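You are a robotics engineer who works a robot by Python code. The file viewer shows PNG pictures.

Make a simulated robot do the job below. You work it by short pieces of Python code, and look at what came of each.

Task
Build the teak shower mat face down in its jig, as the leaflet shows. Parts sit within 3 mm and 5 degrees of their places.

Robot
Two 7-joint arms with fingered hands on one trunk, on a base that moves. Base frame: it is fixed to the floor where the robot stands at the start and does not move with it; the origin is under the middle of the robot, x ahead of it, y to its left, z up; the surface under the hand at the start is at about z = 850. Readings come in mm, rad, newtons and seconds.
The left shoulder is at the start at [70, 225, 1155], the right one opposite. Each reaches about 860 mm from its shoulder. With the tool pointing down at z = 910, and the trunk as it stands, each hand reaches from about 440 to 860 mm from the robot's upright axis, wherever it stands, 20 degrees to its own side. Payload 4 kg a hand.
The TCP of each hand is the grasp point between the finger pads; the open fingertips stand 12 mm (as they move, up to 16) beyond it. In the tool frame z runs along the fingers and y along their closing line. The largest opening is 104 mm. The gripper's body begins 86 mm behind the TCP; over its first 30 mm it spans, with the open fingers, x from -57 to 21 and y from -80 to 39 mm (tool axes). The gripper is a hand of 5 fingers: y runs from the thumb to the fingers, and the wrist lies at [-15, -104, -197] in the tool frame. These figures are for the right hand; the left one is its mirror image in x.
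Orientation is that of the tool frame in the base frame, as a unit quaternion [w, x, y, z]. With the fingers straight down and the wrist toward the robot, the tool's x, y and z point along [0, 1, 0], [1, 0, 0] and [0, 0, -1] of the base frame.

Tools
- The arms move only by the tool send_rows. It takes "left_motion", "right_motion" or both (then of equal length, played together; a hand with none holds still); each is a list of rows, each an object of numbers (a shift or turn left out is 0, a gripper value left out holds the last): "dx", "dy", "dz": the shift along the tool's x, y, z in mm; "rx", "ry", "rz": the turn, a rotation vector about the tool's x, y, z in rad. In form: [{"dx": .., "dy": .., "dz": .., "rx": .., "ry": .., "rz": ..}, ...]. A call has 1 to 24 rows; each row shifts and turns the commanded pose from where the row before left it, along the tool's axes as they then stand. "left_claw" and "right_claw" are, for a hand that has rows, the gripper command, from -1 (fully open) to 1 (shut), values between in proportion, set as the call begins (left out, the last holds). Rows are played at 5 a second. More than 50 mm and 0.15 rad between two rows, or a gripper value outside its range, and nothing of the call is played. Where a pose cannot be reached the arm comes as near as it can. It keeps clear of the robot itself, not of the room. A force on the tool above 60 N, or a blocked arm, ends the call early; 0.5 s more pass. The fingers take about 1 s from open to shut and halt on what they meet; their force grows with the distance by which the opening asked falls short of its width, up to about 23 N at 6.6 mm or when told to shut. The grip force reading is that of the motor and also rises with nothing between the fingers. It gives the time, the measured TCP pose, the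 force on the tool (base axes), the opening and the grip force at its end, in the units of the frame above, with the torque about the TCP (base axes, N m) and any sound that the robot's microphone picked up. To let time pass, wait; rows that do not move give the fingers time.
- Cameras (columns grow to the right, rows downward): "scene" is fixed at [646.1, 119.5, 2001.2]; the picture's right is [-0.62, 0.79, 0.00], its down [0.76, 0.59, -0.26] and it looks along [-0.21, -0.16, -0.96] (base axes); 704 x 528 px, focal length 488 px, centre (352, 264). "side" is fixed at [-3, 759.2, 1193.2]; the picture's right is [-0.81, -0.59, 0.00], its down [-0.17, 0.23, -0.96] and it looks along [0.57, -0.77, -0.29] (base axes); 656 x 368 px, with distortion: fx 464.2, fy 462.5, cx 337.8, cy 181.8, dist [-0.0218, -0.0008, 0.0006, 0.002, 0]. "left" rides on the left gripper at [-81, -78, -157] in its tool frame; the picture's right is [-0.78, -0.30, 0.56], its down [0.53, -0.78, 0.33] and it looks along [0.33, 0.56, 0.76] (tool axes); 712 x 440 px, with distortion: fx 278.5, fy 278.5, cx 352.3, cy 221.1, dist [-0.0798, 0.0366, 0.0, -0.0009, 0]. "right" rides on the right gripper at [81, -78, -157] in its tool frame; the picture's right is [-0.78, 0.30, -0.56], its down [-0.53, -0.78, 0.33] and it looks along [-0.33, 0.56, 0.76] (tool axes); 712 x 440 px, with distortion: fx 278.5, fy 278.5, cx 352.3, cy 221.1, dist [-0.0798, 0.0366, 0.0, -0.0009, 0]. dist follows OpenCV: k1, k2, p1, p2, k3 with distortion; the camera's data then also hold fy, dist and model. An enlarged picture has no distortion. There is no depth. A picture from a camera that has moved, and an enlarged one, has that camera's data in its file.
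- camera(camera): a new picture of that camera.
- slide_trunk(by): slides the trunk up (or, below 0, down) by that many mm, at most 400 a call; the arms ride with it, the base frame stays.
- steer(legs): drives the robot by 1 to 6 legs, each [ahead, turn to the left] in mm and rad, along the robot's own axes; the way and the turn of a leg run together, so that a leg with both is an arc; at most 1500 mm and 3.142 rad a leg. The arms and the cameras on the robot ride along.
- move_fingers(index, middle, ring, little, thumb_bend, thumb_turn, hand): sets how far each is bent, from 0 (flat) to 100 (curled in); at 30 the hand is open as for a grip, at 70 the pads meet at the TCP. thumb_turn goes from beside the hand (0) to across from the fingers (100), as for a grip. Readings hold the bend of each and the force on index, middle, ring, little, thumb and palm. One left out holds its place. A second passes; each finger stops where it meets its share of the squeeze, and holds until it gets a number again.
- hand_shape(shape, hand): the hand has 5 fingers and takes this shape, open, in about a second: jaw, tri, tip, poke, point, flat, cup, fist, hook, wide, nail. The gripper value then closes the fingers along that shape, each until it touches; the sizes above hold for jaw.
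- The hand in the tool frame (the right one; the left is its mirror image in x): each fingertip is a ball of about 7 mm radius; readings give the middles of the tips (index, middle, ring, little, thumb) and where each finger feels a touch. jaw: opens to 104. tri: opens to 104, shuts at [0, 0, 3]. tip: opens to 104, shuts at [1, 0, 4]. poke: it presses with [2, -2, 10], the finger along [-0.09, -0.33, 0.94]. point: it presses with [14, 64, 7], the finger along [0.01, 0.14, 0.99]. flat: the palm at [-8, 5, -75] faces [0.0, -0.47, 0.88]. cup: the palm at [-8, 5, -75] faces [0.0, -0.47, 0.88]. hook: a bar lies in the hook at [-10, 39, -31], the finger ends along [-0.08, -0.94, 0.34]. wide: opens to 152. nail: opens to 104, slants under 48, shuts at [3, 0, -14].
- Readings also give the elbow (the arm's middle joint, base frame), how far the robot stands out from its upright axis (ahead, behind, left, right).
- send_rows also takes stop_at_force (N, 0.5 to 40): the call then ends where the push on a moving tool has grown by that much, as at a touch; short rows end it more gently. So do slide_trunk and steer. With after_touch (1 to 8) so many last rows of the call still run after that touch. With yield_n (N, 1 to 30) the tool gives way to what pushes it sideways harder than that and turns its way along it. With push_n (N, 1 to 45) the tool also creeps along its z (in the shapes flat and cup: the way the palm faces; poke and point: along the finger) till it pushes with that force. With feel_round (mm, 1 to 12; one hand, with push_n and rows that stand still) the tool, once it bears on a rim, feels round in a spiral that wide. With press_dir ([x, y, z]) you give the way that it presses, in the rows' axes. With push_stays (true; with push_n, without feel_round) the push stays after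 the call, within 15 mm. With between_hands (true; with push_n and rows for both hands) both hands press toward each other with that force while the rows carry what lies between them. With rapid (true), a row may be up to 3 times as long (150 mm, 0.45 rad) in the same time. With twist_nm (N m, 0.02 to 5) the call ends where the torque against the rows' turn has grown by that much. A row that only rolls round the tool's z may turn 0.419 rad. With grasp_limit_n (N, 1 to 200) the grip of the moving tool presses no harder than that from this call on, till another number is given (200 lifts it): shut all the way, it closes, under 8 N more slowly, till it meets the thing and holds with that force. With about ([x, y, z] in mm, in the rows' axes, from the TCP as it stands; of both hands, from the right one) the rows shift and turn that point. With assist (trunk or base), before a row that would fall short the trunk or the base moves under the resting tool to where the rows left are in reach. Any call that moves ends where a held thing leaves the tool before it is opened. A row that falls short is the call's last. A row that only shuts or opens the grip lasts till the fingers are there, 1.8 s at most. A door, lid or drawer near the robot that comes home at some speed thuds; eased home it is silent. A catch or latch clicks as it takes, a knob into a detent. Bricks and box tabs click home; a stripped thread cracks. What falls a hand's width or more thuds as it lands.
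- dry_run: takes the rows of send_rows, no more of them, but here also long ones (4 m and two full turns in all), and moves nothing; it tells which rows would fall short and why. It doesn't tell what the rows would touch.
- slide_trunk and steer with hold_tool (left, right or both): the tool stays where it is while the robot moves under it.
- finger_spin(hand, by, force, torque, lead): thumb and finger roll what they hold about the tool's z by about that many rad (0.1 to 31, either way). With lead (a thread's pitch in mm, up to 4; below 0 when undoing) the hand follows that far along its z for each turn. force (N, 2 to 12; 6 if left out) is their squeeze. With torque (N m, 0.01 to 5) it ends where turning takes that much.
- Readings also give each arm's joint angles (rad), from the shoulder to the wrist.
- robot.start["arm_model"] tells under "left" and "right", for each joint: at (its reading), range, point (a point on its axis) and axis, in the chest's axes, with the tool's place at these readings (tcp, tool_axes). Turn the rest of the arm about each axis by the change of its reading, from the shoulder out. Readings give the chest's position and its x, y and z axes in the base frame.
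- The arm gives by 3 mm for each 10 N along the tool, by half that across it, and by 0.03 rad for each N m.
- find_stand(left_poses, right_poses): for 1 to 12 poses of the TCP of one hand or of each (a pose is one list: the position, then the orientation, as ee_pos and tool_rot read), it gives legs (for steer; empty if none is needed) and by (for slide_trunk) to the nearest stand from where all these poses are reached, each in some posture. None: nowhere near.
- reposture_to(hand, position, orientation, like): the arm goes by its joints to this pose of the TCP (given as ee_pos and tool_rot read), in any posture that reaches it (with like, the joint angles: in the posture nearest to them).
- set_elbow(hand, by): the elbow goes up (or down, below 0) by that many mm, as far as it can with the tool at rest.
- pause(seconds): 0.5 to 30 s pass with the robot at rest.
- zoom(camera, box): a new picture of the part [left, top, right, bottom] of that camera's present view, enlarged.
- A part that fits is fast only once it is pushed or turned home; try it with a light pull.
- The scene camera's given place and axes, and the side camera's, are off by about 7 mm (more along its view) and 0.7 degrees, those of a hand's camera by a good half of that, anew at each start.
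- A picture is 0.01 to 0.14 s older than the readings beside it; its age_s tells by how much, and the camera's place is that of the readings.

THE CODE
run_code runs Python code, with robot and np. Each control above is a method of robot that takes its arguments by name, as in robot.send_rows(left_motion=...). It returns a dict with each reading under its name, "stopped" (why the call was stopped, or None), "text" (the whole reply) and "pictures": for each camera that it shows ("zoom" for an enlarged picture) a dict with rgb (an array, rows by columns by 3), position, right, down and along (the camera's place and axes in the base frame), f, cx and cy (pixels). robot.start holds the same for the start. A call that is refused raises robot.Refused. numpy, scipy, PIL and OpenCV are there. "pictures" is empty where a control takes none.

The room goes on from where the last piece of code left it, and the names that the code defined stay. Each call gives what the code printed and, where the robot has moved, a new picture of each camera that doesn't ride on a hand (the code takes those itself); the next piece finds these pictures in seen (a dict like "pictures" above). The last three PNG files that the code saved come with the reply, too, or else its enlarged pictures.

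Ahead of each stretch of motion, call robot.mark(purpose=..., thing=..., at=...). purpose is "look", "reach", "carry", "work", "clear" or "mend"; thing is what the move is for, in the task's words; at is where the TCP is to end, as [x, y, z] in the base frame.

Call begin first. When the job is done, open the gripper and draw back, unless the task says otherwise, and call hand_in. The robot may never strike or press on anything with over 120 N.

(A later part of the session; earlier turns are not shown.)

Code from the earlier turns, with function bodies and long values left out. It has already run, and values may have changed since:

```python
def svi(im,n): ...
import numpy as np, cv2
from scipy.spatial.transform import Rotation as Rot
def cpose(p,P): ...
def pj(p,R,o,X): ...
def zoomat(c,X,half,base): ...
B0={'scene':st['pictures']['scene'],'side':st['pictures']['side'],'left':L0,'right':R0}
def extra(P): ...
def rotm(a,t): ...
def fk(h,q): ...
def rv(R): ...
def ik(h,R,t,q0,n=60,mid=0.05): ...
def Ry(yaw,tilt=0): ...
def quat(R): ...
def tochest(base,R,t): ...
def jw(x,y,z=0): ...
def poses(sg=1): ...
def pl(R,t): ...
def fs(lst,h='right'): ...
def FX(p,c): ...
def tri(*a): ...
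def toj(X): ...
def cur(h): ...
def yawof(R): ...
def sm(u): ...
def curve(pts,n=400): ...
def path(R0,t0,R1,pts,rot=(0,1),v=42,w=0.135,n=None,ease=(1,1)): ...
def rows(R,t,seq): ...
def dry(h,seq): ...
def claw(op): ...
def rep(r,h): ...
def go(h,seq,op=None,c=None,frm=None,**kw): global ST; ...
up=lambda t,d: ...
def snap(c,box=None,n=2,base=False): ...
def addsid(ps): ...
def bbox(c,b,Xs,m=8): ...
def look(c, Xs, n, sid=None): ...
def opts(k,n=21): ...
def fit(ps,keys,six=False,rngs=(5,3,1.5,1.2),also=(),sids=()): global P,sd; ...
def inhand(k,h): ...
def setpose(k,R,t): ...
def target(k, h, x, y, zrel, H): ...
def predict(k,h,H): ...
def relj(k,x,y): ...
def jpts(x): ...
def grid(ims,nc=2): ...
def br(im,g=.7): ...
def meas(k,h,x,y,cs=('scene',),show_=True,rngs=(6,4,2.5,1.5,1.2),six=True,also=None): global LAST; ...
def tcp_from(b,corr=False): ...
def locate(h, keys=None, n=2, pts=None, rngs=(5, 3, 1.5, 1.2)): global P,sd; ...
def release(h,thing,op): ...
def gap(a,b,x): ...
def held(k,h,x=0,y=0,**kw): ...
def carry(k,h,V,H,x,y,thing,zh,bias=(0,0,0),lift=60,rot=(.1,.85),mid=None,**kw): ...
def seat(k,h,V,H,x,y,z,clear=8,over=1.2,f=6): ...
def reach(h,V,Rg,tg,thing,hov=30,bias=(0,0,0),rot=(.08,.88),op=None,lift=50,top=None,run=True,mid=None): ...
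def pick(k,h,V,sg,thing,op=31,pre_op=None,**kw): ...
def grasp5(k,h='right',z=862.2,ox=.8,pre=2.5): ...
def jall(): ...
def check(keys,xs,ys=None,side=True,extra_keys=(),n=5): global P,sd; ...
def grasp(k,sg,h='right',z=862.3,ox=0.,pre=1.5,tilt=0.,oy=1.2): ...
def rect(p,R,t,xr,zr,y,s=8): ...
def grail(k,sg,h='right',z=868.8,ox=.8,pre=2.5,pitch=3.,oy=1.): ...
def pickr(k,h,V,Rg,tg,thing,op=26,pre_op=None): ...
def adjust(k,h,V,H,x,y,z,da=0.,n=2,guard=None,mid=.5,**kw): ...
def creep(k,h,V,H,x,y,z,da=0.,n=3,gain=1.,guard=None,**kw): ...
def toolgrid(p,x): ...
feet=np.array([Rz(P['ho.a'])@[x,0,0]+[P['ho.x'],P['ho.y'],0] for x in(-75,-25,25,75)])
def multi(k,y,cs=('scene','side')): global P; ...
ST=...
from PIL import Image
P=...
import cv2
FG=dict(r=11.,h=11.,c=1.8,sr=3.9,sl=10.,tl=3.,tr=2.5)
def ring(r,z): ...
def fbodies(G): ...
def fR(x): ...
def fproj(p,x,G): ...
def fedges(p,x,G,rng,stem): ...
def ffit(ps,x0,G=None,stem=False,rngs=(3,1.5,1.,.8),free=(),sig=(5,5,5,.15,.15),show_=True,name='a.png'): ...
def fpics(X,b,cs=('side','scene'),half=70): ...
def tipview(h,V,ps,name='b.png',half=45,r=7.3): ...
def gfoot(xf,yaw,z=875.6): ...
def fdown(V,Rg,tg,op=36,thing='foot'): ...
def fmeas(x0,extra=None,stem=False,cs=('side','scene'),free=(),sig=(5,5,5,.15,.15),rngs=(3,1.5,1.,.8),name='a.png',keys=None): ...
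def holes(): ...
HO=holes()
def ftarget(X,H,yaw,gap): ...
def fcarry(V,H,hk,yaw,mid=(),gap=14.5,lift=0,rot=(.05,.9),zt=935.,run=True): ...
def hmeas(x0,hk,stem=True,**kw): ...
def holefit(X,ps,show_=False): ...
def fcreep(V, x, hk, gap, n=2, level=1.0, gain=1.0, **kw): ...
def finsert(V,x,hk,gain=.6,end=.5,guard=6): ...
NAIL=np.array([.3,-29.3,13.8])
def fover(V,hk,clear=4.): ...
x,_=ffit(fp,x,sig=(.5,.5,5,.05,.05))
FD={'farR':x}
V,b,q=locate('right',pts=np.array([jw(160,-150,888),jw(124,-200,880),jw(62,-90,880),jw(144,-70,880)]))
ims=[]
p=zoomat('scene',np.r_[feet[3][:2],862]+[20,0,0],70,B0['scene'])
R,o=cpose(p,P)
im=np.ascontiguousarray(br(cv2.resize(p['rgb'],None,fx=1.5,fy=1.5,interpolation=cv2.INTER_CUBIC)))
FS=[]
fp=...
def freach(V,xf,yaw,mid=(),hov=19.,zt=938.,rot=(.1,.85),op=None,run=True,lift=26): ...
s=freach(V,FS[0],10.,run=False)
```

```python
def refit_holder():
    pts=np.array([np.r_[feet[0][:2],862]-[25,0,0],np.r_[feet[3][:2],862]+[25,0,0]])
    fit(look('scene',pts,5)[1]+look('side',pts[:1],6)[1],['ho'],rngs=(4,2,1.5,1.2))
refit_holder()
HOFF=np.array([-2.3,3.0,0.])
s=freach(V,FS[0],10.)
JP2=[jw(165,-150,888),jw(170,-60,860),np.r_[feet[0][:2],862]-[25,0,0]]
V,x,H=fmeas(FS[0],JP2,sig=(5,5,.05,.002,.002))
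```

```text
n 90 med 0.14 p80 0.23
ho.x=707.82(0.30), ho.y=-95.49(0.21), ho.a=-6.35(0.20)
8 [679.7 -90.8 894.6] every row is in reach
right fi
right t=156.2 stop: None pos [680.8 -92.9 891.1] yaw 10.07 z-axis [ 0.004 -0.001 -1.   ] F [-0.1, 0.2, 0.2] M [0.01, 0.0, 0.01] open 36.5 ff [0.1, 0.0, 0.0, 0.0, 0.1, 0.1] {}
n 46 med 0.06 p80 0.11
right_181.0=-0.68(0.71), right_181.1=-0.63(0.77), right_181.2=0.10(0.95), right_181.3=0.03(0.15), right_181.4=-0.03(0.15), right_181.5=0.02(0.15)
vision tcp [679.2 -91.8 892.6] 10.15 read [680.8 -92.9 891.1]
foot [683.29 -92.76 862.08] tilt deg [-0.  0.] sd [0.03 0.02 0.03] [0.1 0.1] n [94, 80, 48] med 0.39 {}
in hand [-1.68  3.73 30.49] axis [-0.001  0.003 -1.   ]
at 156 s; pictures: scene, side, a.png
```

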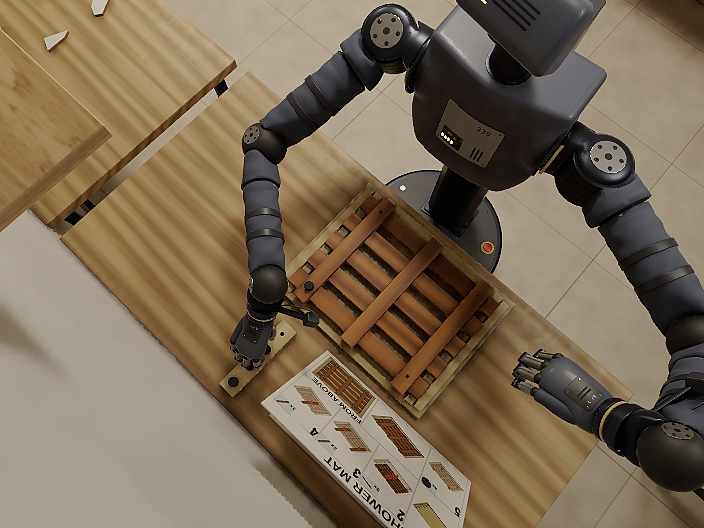

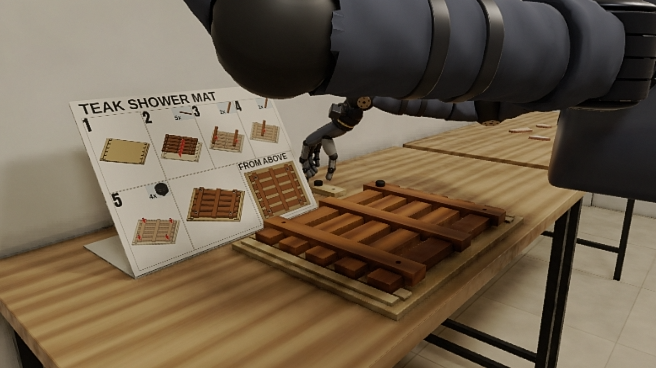

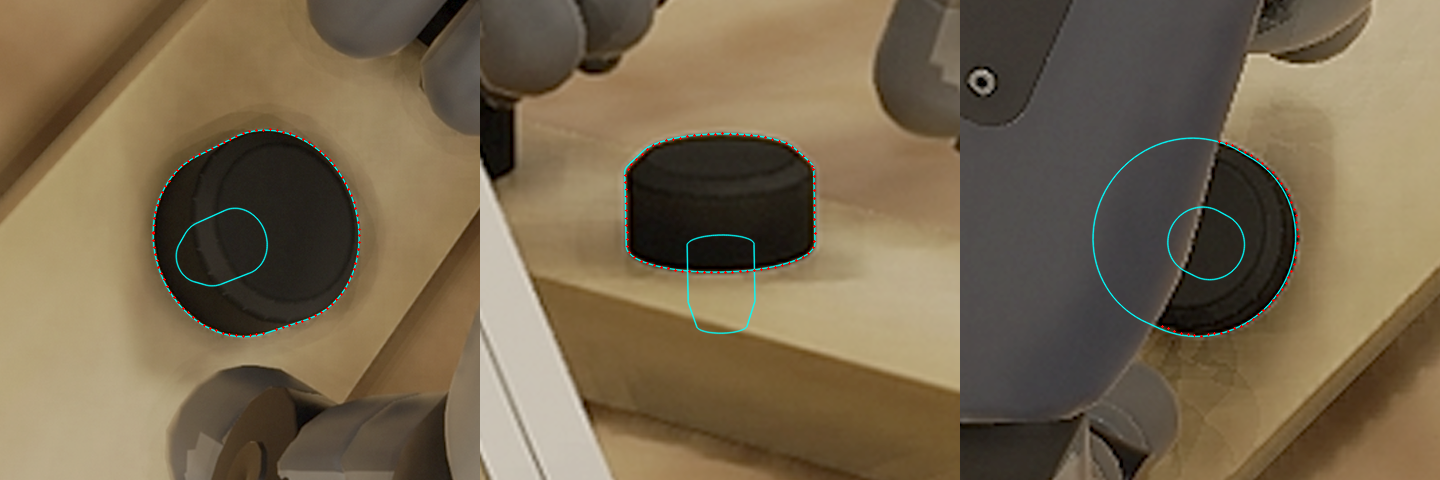

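```python
def fpick(V,x,yaw,z=875.6,op=None,guard=None):
    Rg,tg=gfoot(x,yaw,z); dz=V[1][2]-tg[2]
    go('right',[(Rg,up(tg,dz*.55)),(Rg,up(tg,dz*.15)),(Rg,tg)],frm=V,op=op,**({'stop_at_force':guard} if guard else {}))
    if ST['stopped'] is None and abs(ST['right_contact_force'][2])<8:
        go('right',[cur('right')],op=12,grasp_limit_n=10); print(ST['right_fingertips'],ST.get('right_touch')); return True
    return False
if fpick(V,x,10.): V,x,H=fmeas(x,JP2)
```

```text
right t=157.3 stop: None pos [682.2 -91.9 875.9] yaw 10.07 z-axis [ 0.006  0.    -1.   ] F [-0.6, 0.6, 2.1] M [0.01, 0.06, 0.0] open 36.2 ff [0.0, 0.0, 0.0, 0.0, 2.7, 0.0] {}
right t=158.4 stop: None pos [682.5 -91.7 875.5] yaw 10.07 z-axis [ 0.006  0.    -1.   ] F [0.5, -0.6, 2.4] M [-0.02, -0.01, -0.01] open 18.1 ff [4.2, 1.1, 0.1, 0.0, 4.8, 0.0] {}
[[6.1, 16.8, 3.7], [-11.3, 17.4, 4.3], [-28.2, 12.8, 1.2], [-41.3, 13.8, -13.1], [0.0, -14.3, 3.3]] [[5.4, 12.8, 6.2], [-8.1, 10.9, 4.2], None, None, [-0.1, -8.6, 3.8]]
n 47 med 0.06 p80 1.25
right_182.0=-0.16(0.66), right_182.1=0.07(0.75), right_182.2=0.11(0.90), right_182.3=-0.00(0.16), right_182.4=-0.00(0.16), right_182.5=0.00(0.16)
vision tcp [680.2 -90.7 876.3] 10.17 read [682.5 -91.7 875.5]
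foot [683.76 -93.38 862.28] tilt deg [-0.2  0.4] sd [0.06 0.03 0.07] [0.3 0.5] n [50, 32, 26] med 0.41 {}
in hand [-3.21  2.99 14.02] axis [ 0.001  0.012 -1.   ]
at 158 s; pictures: scene, side, a.png
```

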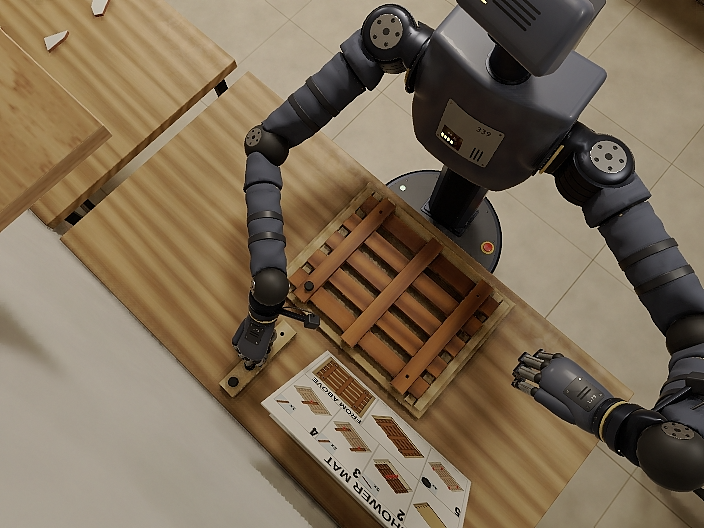

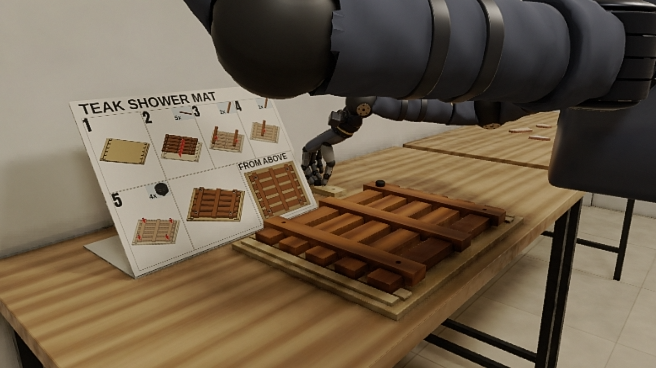

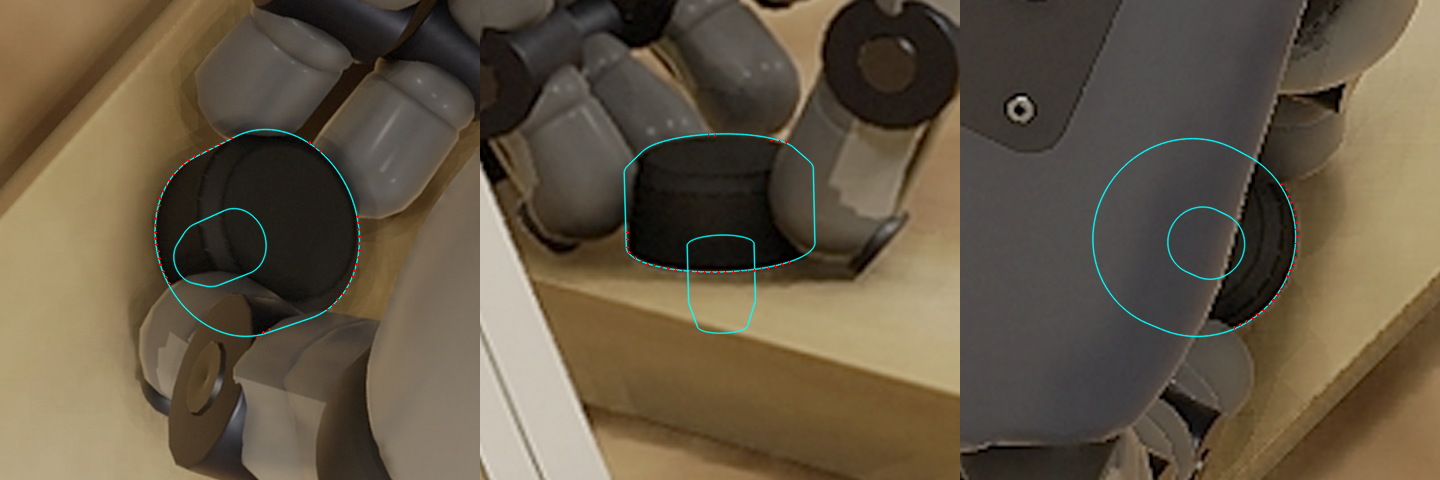

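```python
HP=np.array([[13,52,-40],[-4,60,-45],[-18,60,-45],[-34,53,-45],[-51,42,-50],[-58,30,-80],[24,30,-90],[24,-30,-120],[-58,-30,-120],[6,30,12],[-27,30,10],[101,-78,-157],[81,-58,-157],[96,-63,-142],[96,-63,-172],[96,-93,-172],[-15,-104,-197],[25,-104,-197],[-15,-64,-197],[-55,-104,-197]],float)
LA=np.array([598,19,851.]); LB=np.array([744,7,1114.]); lu=np.array([.0809,.9967,0.]); lv=(LB-LA)-((LB-LA)@lu)*lu; LH=np.linalg.norm(lv); lv/=LH
def leafd(R,t):
    Q=HP@R.T+t-LA; a=np.clip(Q@lu,0,390); b_=np.clip(Q@lv,0,LH); return np.linalg.norm(Q-a[:,None]*lu-b_[:,None]*lv,axis=1).min()
def walld(R,t): return 452-max(toj(p)[0] for p in HP@R.T+t)
def fcarry(V,H,hk,yaw,mid=(),gap=14.5,rot=(.05,.9),zt=942.,run=True):
    Rt,tt=ftarget(HO[hk],H,yaw,gap); t1=up(V[1],15); last=np.array(mid[-1],float) if len(mid) else t1; dv=(tt-last)*[1,1,0]; dv=dv/np.linalg.norm(dv)*20
    pts=[up(t1,25),np.r_[t1[:2]-[15,0],zt]]+[np.array(m,float) for m in mid]+[np.r_[(tt-dv)[:2],zt],up(tt,16),tt]
    seq=[(V[0],up(V[1],6)),(V[0],t1)]+path(V[0],t1,Rt,pts,rot=rot,v=40,w=.125); d=robot.dry_run(right_motion=rows(*V,seq))['text'] if len(seq)<=24 else 'long'
    print(len(seq),tt.round(1),d[:30] if d.startswith('every') else d[:400],'leaflet',round(min(leafd(*s) for s in seq)),'wall',round(min(walld(*s) for s in seq)))
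    if not run: print([t.round(0).astype(int).tolist() for _,t in seq])
    if not d.startswith('every') or not run: return None
    robot.mark(purpose='carry',thing='foot',at=[float(v) for v in up(tt,-gap)]); go('right',seq,frm=V)
    return np.r_[up(HO[hk],gap),0,0]
Hn=(Rot.from_rotvec([.035,0,0]).as_matrix()@np.diag([1,-1,-1.]),np.array([-2.7,2.5,13.6])); print(Hn[0][:,2])
fcarry(V,Hn,'farL',42.,mid=[(560,-85,948),(520,0,950),(525,110,948)],run=False)
```

```text
[ 0.          0.03499285 -0.99938756]
15 [531.1 195.8 915.9] every row is in reach
right fi leaflet 63 wall 98
[[680, -91, 882], [680, -91, 891], [680, -91, 901], [668, -90, 928], [631, -88, 942], [592, -81, 946], [558, -61, 948], [536, -28, 949], [526, 11, 949], [523, 50, 949], [524, 90, 948], [527, 130, 946], [529, 170, 941], [531, 194, 926], [531, 196, 916]]
at 158 s; pictures: scene, side
```

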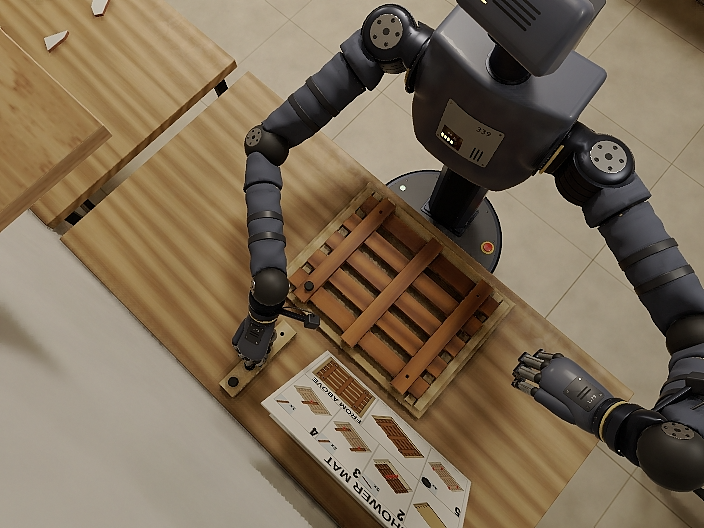

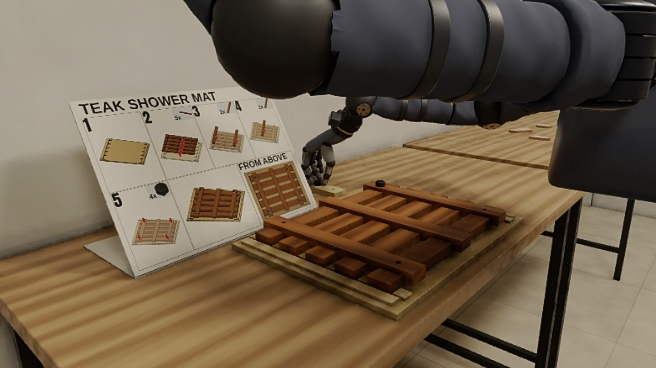

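```python
x0=fcarry(V,Hn,'farL',42.,mid=[(560,-85,948),(520,0,950),(525,110,948)],gap=16)
def hmeas(x0,hk,stem=True,H0=None,**kw):
    X=HO[hk]; j=toj(X); sx,sy=np.sign(j[0]),np.sign(j[1])
    pts=np.array([x0[:3],jw(j[0]+sx*36,j[1],888),jw(j[0],j[1]+sy*50,880),jw(j[0]-sx*62,j[1]-sy*60,880),jw(j[0]+sx*20,j[1]-sy*80,880),jw(j[0]-sx*62,j[1]+sy*50,880)])
    V,b,q=locate('right',pts=pts)
    if H0 is not None:
        a=V[0]@H0[0][:,2]; x0=np.r_[V[0]@H0[1]+V[1],-a[1],a[0]]
    fp=fpics(x0[:3]+[0,0,2],b); x,G=ffit(fp,x0,stem=stem,**kw)
    H=(V[0].T@fR(x),V[0].T@(x[:3]-V[1])); print('in hand',H[1].round(2),'axis',H[0][:,2].round(3)); globals().update(FB=b,FP=fp)
    tip=x[:3]+fR(x)@[0,0,-FG['sl']]; print('tip - hole',(tip-X).round(2),'base - hole',(x[:3]-X).round(2)); return V,x,H
if x0 is not None: V,x,H=hmeas(x0,'farL',H0=Hn)
```

```text
15 [531.1 195.8 917.4] every row is in reach
right fi leaflet 63 wall 98
right t=161.9 stop: None pos [532.7 194.5 916.2] yaw 41.84 z-axis [ 0.021  0.028 -0.999] F [-0.2, 0.0, 0.4] M [-0.02, 0.02, -0.01] open 15.8 ff [3.7, 3.4, 0.1, 0.0, 5.6, 0.0] {}
n 213 med 0.16 p80 0.35
right_183.0=-1.85(0.60), right_183.1=0.33(0.55), right_183.2=0.77(0.45), right_183.3=0.04(0.14), right_183.4=-0.09(0.14), right_183.5=-0.06(0.10)
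vision tcp [530.9 197.4 916.7] 42.00 read [532.7 194.5 916.2]
foot [535.45 196.84 903.14] tilt deg [-0.6 -0.6] sd [0.05 0.04 0.04] [0.3 0.3] n [39, 59, 0] med 0.26 {}
in hand [-3.48  2.54 13.6 ] axis [ 0.018  0.033 -0.999]
tip - hole [0.43 0.97 5.31] base - hole [ 0.33  1.07 15.21]
at 162 s; pictures: scene, side, a.png
```

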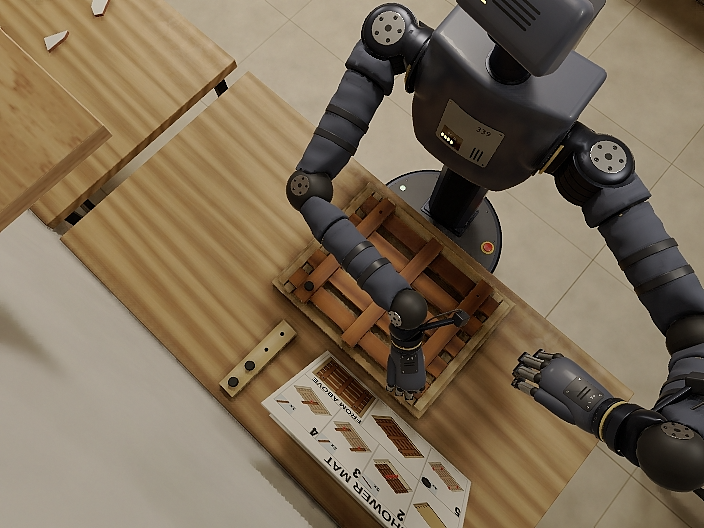

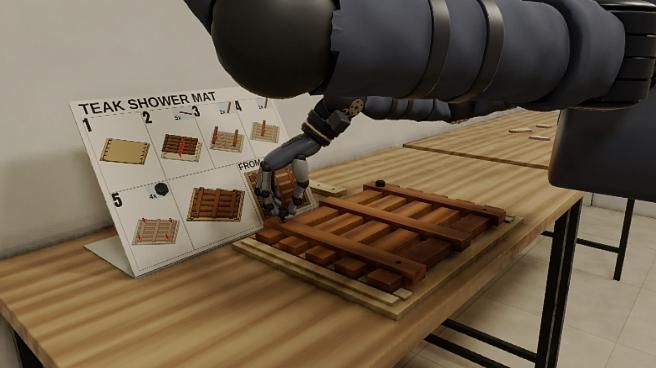

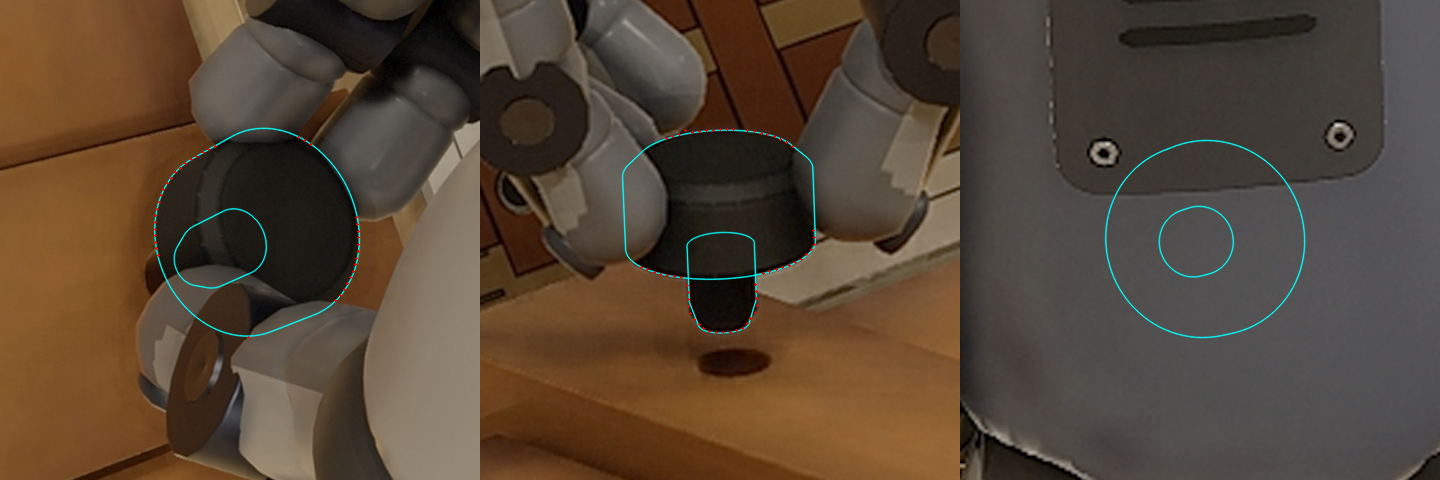

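```python
x0=fcreep(V,x,'farL',11.2,level=0.,gain=.8)
V,x,H=hmeas(x0,'farL',H0=H)
```

```text
right t=162.6 stop: None pos [532.9 195.8 912.5] yaw 41.84 z-axis [ 0.021  0.028 -0.999] F [-0.4, 0.0, -0.3] M [-0.04, 0.01, 0.01] open 14.8 ff [3.9, 3.4, 0.0, 0.0, 5.6, 0.0] {}
n 202 med 0.15 p80 0.30
right_184.0=-1.86(0.59), right_184.1=0.13(0.55), right_184.2=0.49(0.46), right_184.3=0.05(0.14), right_184.4=-0.06(0.14), right_184.5=-0.02(0.10)
vision tcp [531.  196.8 913.7] 41.95 read [532.9 195.8 912.5]
foot [535.39 196.06 899.49] tilt deg [-1.4 -0.4] sd [0.05 0.04 0.05] [0.3 0.4] n [40, 46, 0] med 0.38 {}
in hand [-3.58  2.32 14.23] axis [ 0.026  0.043 -0.999]
tip - hole [0.34 0.04 1.67] base - hole [ 0.27  0.29 11.56]
at 163 s; pictures: scene, side, a.png
```

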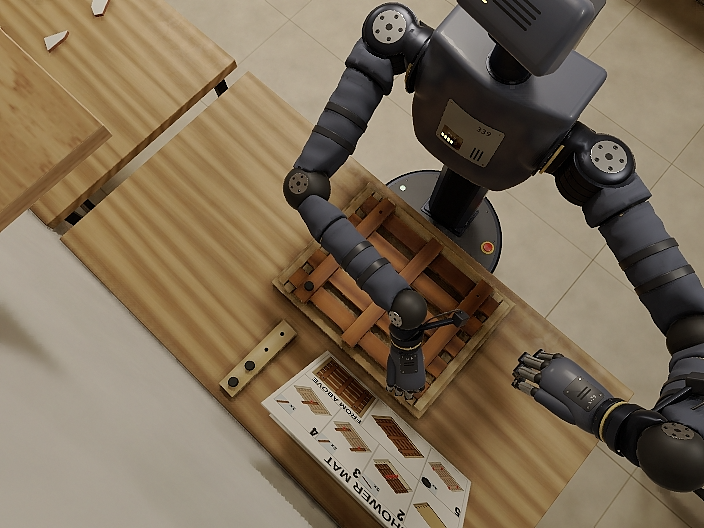

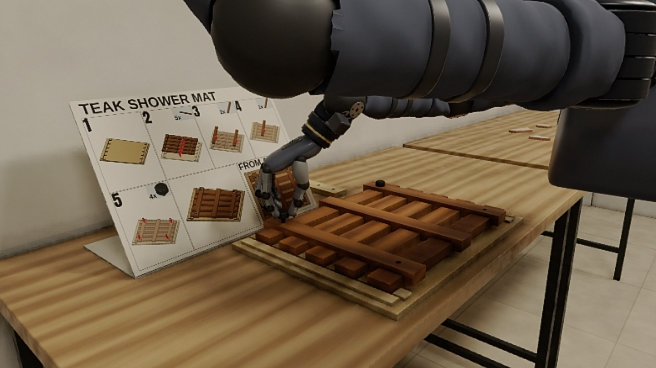

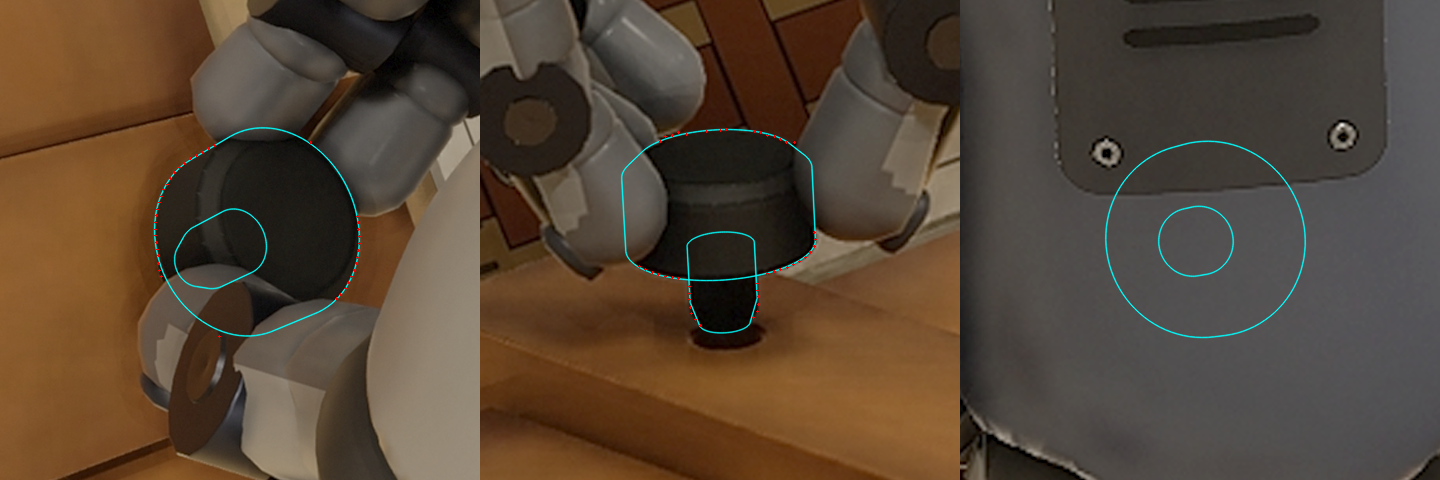

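```python
x0=finsert(V,x,'farL',gain=.7,end=1.2)
V,x,H=hmeas(x0,'farL',stem=False,H0=H)
def fseated(hk,x,cs=('side','scene')):
    fp=[zoomat(c,up(HO[hk],5),{'side':55,'scene':59}[c],B0[c]) for c in cs]
    x,_=ffit(fp,x,sig=(.4,.4,5,.05,.05)); print(hk,'off',(x[:3]-HO[hk]).round(2)); FD[hk]=x; return x
if x[2]-HO['farL'][2]<3.5:
    release('right','foot',36); fseated('farL',np.r_[HO['farL'],0,0])
```

```text
right t=164.0 stop: None pos [533.8 194.9 903.3] yaw 41.84 z-axis [ 0.021  0.028 -0.999] F [-0.3, -0.6, -0.2] M [-0.01, 0.03, 0.04] open 14.8 ff [3.9, 3.5, 0.1, 0.0, 5.4, 0.0] {}
[[2.7, 11.2, 3.9], [-7.8, 10.7, 3.8], None, None, [-0.8, -7.6, 2.7]] []
n 370 med 0.13 p80 0.31
right_185.0=-1.18(0.52), right_185.1=0.19(0.46), right_185.2=1.31(0.33), right_185.3=0.06(0.12), right_185.4=-0.03(0.13), right_185.5=-0.01(0.08)
vision tcp [531.3 196.4 903.6] 41.93 read [533.8 194.9 903.3]
foot [535.85 195.74 889.44] tilt deg [-0.5 -1. ] sd [0.07 0.05 0.05] [0.4 0.5] n [39, 38, 0] med 0.25 {}
in hand [-3.56  2.49 14.21] axis [ 0.021  0.026 -0.999]
tip - hole [ 0.9  -0.13 -8.39] base - hole [ 0.73 -0.03  1.51]
right t=165.4 stop: None pos [533.8 194.9 903.5] yaw 41.84 z-axis [ 0.021  0.028 -0.999] F [-0.2, 0.9, 1.1] M [0.04, 0.04, 0.02] open 34.8 ff [0.1, 0.0, 0.1, 0.1, 0.1, 0.0] {}
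foot [535.58 195.59 888.19] tilt deg [-0.1 -0.1] sd [0.38 0.4  0.21] [0.4 0.4] n [85, 0] med 0.23 {}
farL off [ 0.46 -0.19  0.26]
at 165 s; pictures: scene, side, a.png
```

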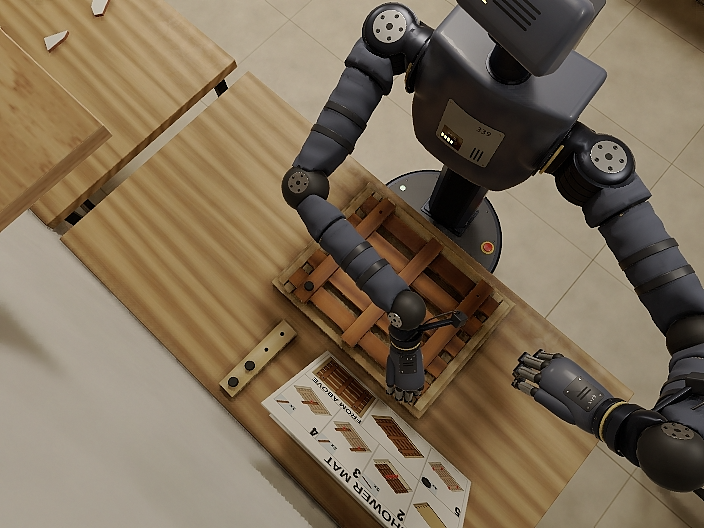

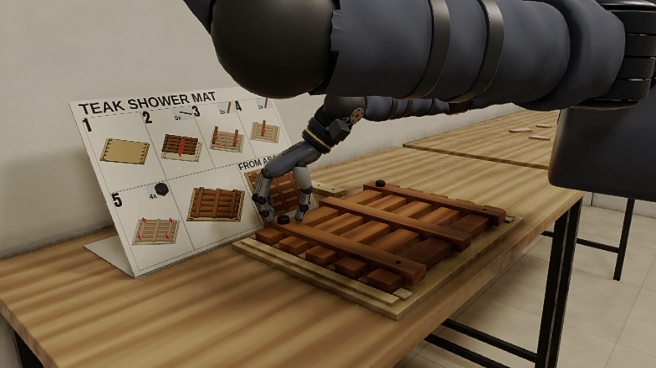

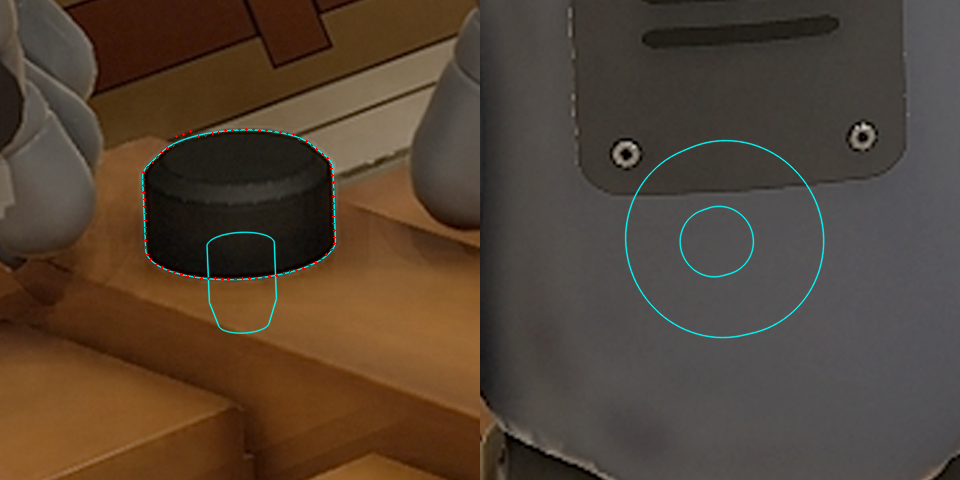

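```python
refit_holder()
for i in(1,2):
    fp=[zoomat('scene',FS[i][:3],59,B0['scene'])]
    FS[i],_=ffit(fp,FS[i],sig=(5,5,.02,.002,.002),show_=False)
def freach(V,xf,yaw,mid=(),hov=19.,zt=938.,rot=(.1,.85),op=None,run=True,lift=30,**kw):
    Rg,tg=gfoot(xf,yaw); te=up(tg,hov); t0=V[1]; last=np.array(mid[-1],float) if len(mid) else t0; dv=(te-last)*[1,1,0]; dv=dv/np.linalg.norm(dv)*20
    first=np.array(mid[0],float) if len(mid) else te; d0=(first-t0)*[1,1,0]; d0=d0/np.linalg.norm(d0)*15
    pts=[up(t0,lift),np.r_[(t0+d0)[:2],zt]]+[np.array(m,float) for m in mid]+[np.r_[(te-dv)[:2],zt-10],up(te,16),te]
    seq=path(*V,Rg,pts,rot=rot,v=42,w=.135); d=robot.dry_run(right_motion=rows(*V,seq))['text'] if len(seq)<=24 else 'long'
    print(len(seq),te.round(1),d[:30] if d.startswith('every') else d[:400],'leaflet',round(min(leafd(*s) for s in seq)),'wall',round(min(walld(*s) for s in seq)))
    print([t.round(0).astype(int).tolist() for _,t in seq])
    if not d.startswith('every') or not run: return None
    robot.mark(purpose='reach',thing='foot',at=[float(v) for v in tg]); go('right',seq,frm=V,op=op,**kw)
    return seq
HOFF=np.array([-3.0,3.0,0.])
s=freach(V,FS[1],8.,mid=[(525,110,945),(525,0,945),(565,-90,942),(660,-100,935)],zt=942,rot=(.1,.9))
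JP3=[jw(165,-150,888),jw(170,-60,860),np.r_[feet[0][:2],862]-[25,0,0],np.r_[feet[3][:2],862]+[25,0,0]]
if s: V,x,H=fmeas(FS[1],JP3,sig=(5,5,.05,.002,.002))
```

```text
n 87 med 0.12 p80 0.17
ho.x=707.81(0.30), ho.y=-95.51(0.21), ho.a=-6.32(0.21)
foot [732.8  -98.18 862.  ] tilt deg [-0.1  0. ] sd [0.03 0.03 0.02] [0.1 0.1] n [92] med 0.23 {}
foot [ 782.57 -103.75  862.  ] tilt deg [-0.1 -0. ] sd [0.03 0.03 0.02] [0.1 0.1] n [94] med 0.22 {}
14 [729.4 -95.6 894.6] every row is in reach
right fi leaflet 46 wall 48
[[531, 196, 914], [530, 181, 939], [527, 141, 943], [526, 100, 945], [526, 59, 945], [529, 18, 945], [538, -22, 944], [556, -59, 943], [587, -85, 940], [627, -96, 937], [668, -98, 935], [708, -97, 927], [728, -96, 905], [729, -96, 895]]
right t=168.7 stop: None pos [729.2 -96.8 893.1] yaw 8.19 z-axis [-0.001 -0.002 -1.   ] F [-0.1, -0.1, -0.1] M [0.01, 0.02, -0.05] open 34.9 ff [0.0, 0.0, 0.1, 0.0, 0.0, 0.0] {}
n 28 med 0.04 p80 0.11
right_188.0=-0.90(0.89), right_188.1=-0.02(1.03), right_188.2=0.22(1.35), right_188.3=0.01(0.16), right_188.4=-0.05(0.16), right_188.5=0.00(0.16)
vision tcp [728.8 -95.7 894.2] 8.02 read [729.2 -96.8 893.1]
foot [733.02 -98.38 862.26] tilt deg [ 0. -0.] sd [0.05 0.04 0.09] [0.2 0.1] n [93, 25, 50] med 0.57 {}
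in hand [-3.1   3.89 31.98] axis [-0.003 -0.002 -1.   ]
at 169 s; pictures: scene, side, a.png
```

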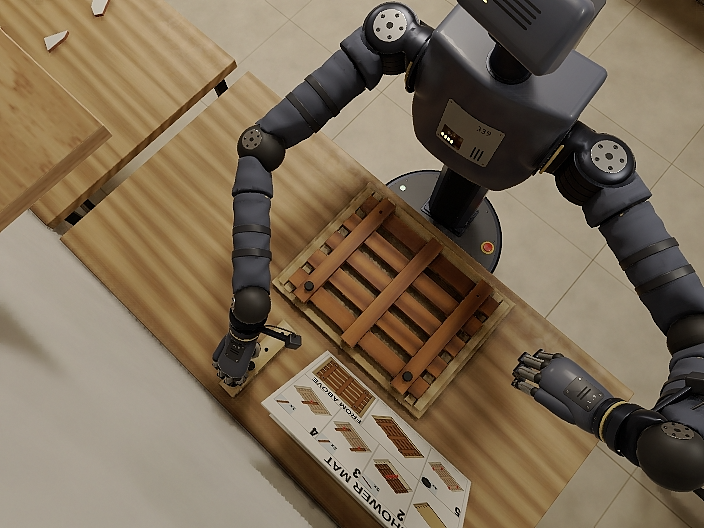

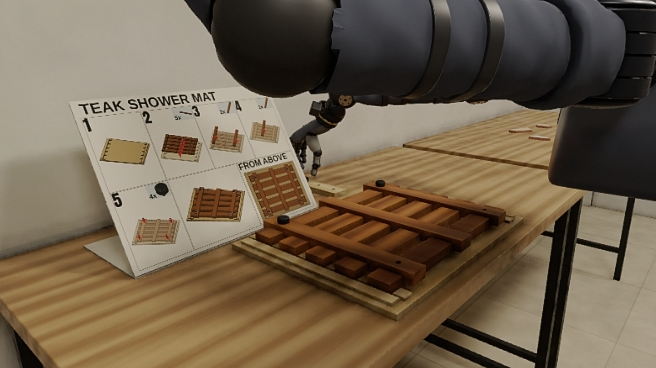

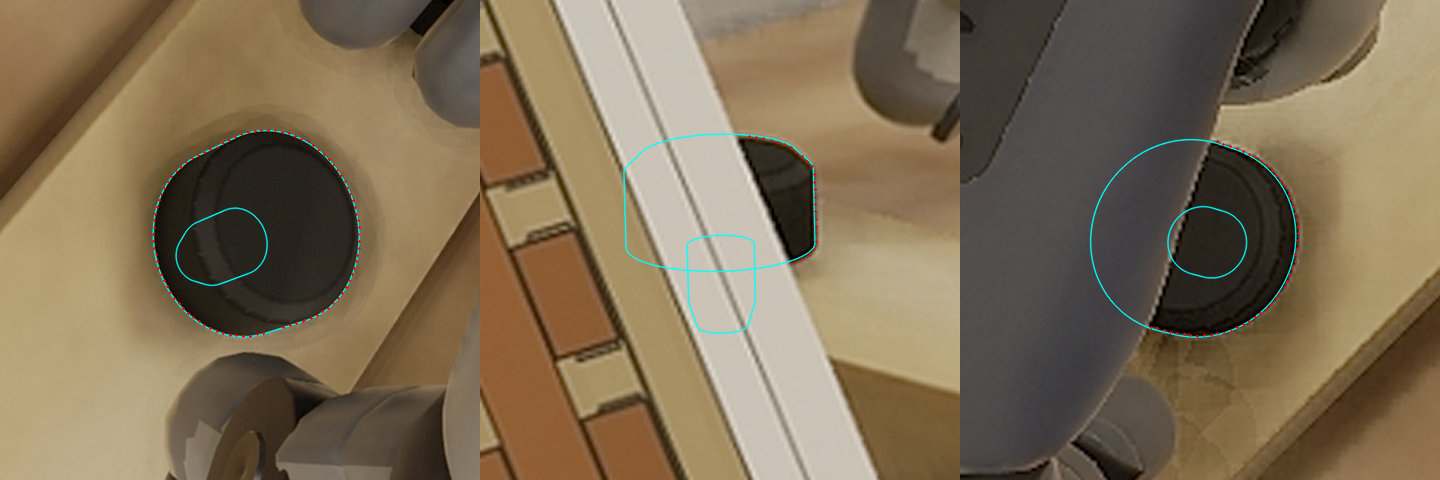

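```python
if fpick(V,x,8.):
    V,x,H=fmeas(x,JP3)
    Hn=(Rot.from_rotvec([.03,0,0]).as_matrix()@np.diag([1,-1,-1.]),np.array([-3.4,2.5,13.9]))
    for yaw in(45,60,75): fcarry(V,Hn,'nearL',yaw,mid=[(600,-85,950),(450,60,950)],gap=16,run=False)
    Image.fromarray(FB['rgb']).save('b.png')
```

```text
right t=169.6 stop: None pos [730.3 -96.1 876.9] yaw 8.03 z-axis [ 0.    -0.003 -1.   ] F [0.8, -0.6, 2.0] M [0.0, -0.05, -0.03] open 35.0 ff [1.5, 0.2, 0.0, 0.0, 0.0, 0.1] {}
right t=170.7 stop: None pos [730.8 -96.2 875. ] yaw 8.11 z-axis [-0.     0.006 -1.   ] F [-0.1, 1.0, 1.2] M [0.0, -0.03, 0.01] open 21.5 ff [5.2, 2.0, 0.0, 0.0, 6.3, 0.0] {}
[[6.0, 17.1, 3.1], [-10.6, 17.0, 2.9], [-27.8, 12.7, 0.9], [-42.3, 15.3, -11.8], [0.0, -12.8, 1.0]] [[4.4, 12.7, 4.1], [-9.4, 12.4, 3.2], None, None, [-0.8, -8.1, 2.2]]
n 26 med 0.07 p80 0.21
right_189.0=-0.78(0.75), right_189.1=-0.29(0.85), right_189.2=-0.02(1.37), right_189.3=0.02(0.16), right_189.4=-0.05(0.16), right_189.5=-0.01(0.16)
vision tcp [729.5 -95.7 875.4] 7.99 read [730.8 -96.2 875. ]
foot [733.4  -98.48 861.79] tilt deg [-0.1 -0.2] sd [0.1  0.07 0.13] [0.5 0.9] n [46, 3, 26] med 0.34 {}
in hand [-3.35  3.49 13.63] axis [ 0.003 -0.001 -1.   ]
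19 [283.1 217.5 917.8] every row is in reach
right fi leaflet 41 wall 48
[[729, -96, 881], [729, -96, 890], [729, -96, 900], [717, -95, 927], [680, -92, 942], [641, -84, 946], [604, -68, 948], [570, -47, 949], [538, -22, 950], [508, 5, 950], [479, 32, 949], [450, 60, 949], [421, 87, 948], [392, 115, 947], [362, 143, 945], [333, 170, 943], [304, 198, 939], [285, 216, 928], [283, 217, 918]]
19 [283.1 216.3 917.8] every row is in reach
right fi leaflet 41 wall 48
[[729, -96, 881], [729, -96, 890], [729, -96, 900], [717, -95, 927], [680, -92, 942], [641, -84, 946], [604, -68, 948], [570, -47, 949], [539, -22, 950], [508, 4, 950], [479, 32, 949], [450, 59, 949], [421, 87, 948], [392, 114, 947], [363, 142, 945], [333, 169, 943], [304, 197, 939], [285, 215, 928], [283, 216, 918]]
19 [283.5 215.2 917.8] every row is in reach
right fi leaflet 41 wall 48
[[729, -96, 881], [729, -96, 890], [729, -96, 900], [717, -95, 927], [680, -92, 942], [641, -84, 946], [604, -68, 948], [570, -47, 949], [539, -22, 950], [509, 4, 950], [479, 31, 949], [450, 59, 949], [421, 86, 948], [392, 114, 947], [363, 141, 945], [334, 168, 943], [305, 196, 939], [285, 214, 928], [284, 215, 918]]
at 171 s; pictures: scene, side, a.png, b.png
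```

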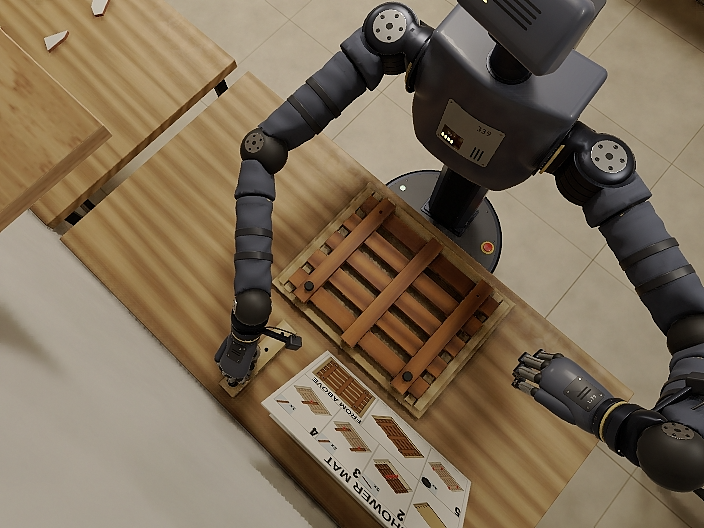

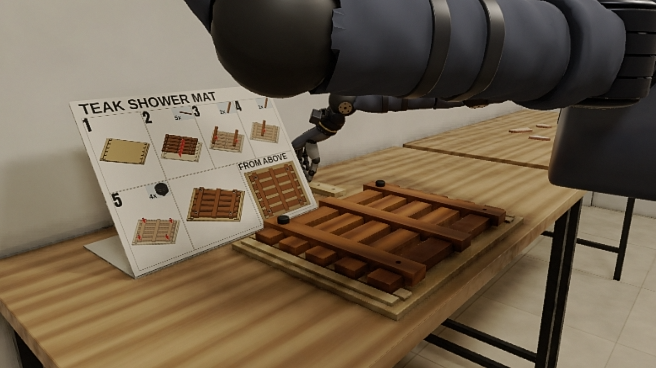

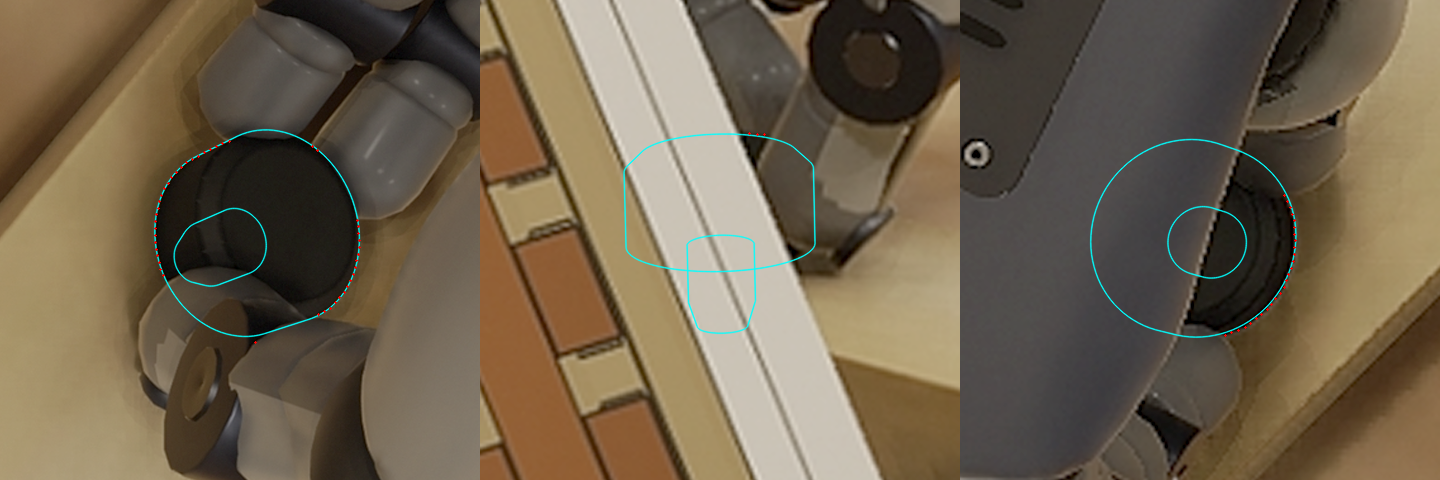

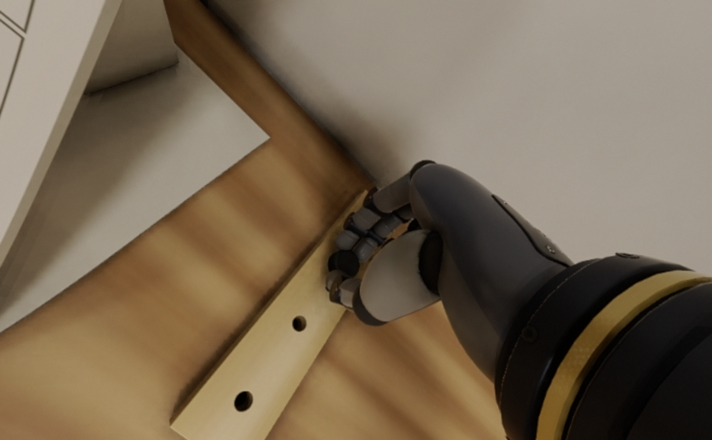

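```python
C=V[1]+V[0]@[81,-78,-157]; ims=[]
for c,X,hf in(('scene',(C+V[1])/2+[20,20,0],75),('side',C,55)):
    p=zoomat(c,X,hf,B0[c]); R,o=cpose(p,P); im=np.ascontiguousarray(br(cv2.resize(p['rgb'],None,fx=1.5,fy=1.5,interpolation=cv2.INTER_CUBIC)))
    for q_ in HP@V[0].T+V[1]:
        u=pj(p,R,o,q_[None])[0]*1.5; cv2.circle(im,tuple(u.astype(int)),3,(0,255,0),-1)
    u=pj(p,R,o,C[None])[0]*1.5; cv2.circle(im,tuple(u.astype(int)),4,(255,0,0),-1)
    u=pj(p,R,o,np.array([LA,LB]))*1.5; cv2.line(im,tuple(u[0].astype(int)),tuple(u[1].astype(int)),(0,255,255),1)
    ims.append(im)
svi(ims[0],'a.png'); svi(ims[1],'b.png')
for yaw in(-5,0,5,10):
    Rg,tg=gfoot(FS[2],yaw); print(yaw,[round(leafd(Rg,up(tg,d))) for d in(0,20,50)],round(walld(Rg,tg),1))
```

```text
-5 [11, 3, 11] -0.2
0 [11, 12, 14] -1.2
5 [19, 22, 22] -1.9
10 [29, 28, 31] -2.1
at 171 s; pictures: a.png, b.png
```

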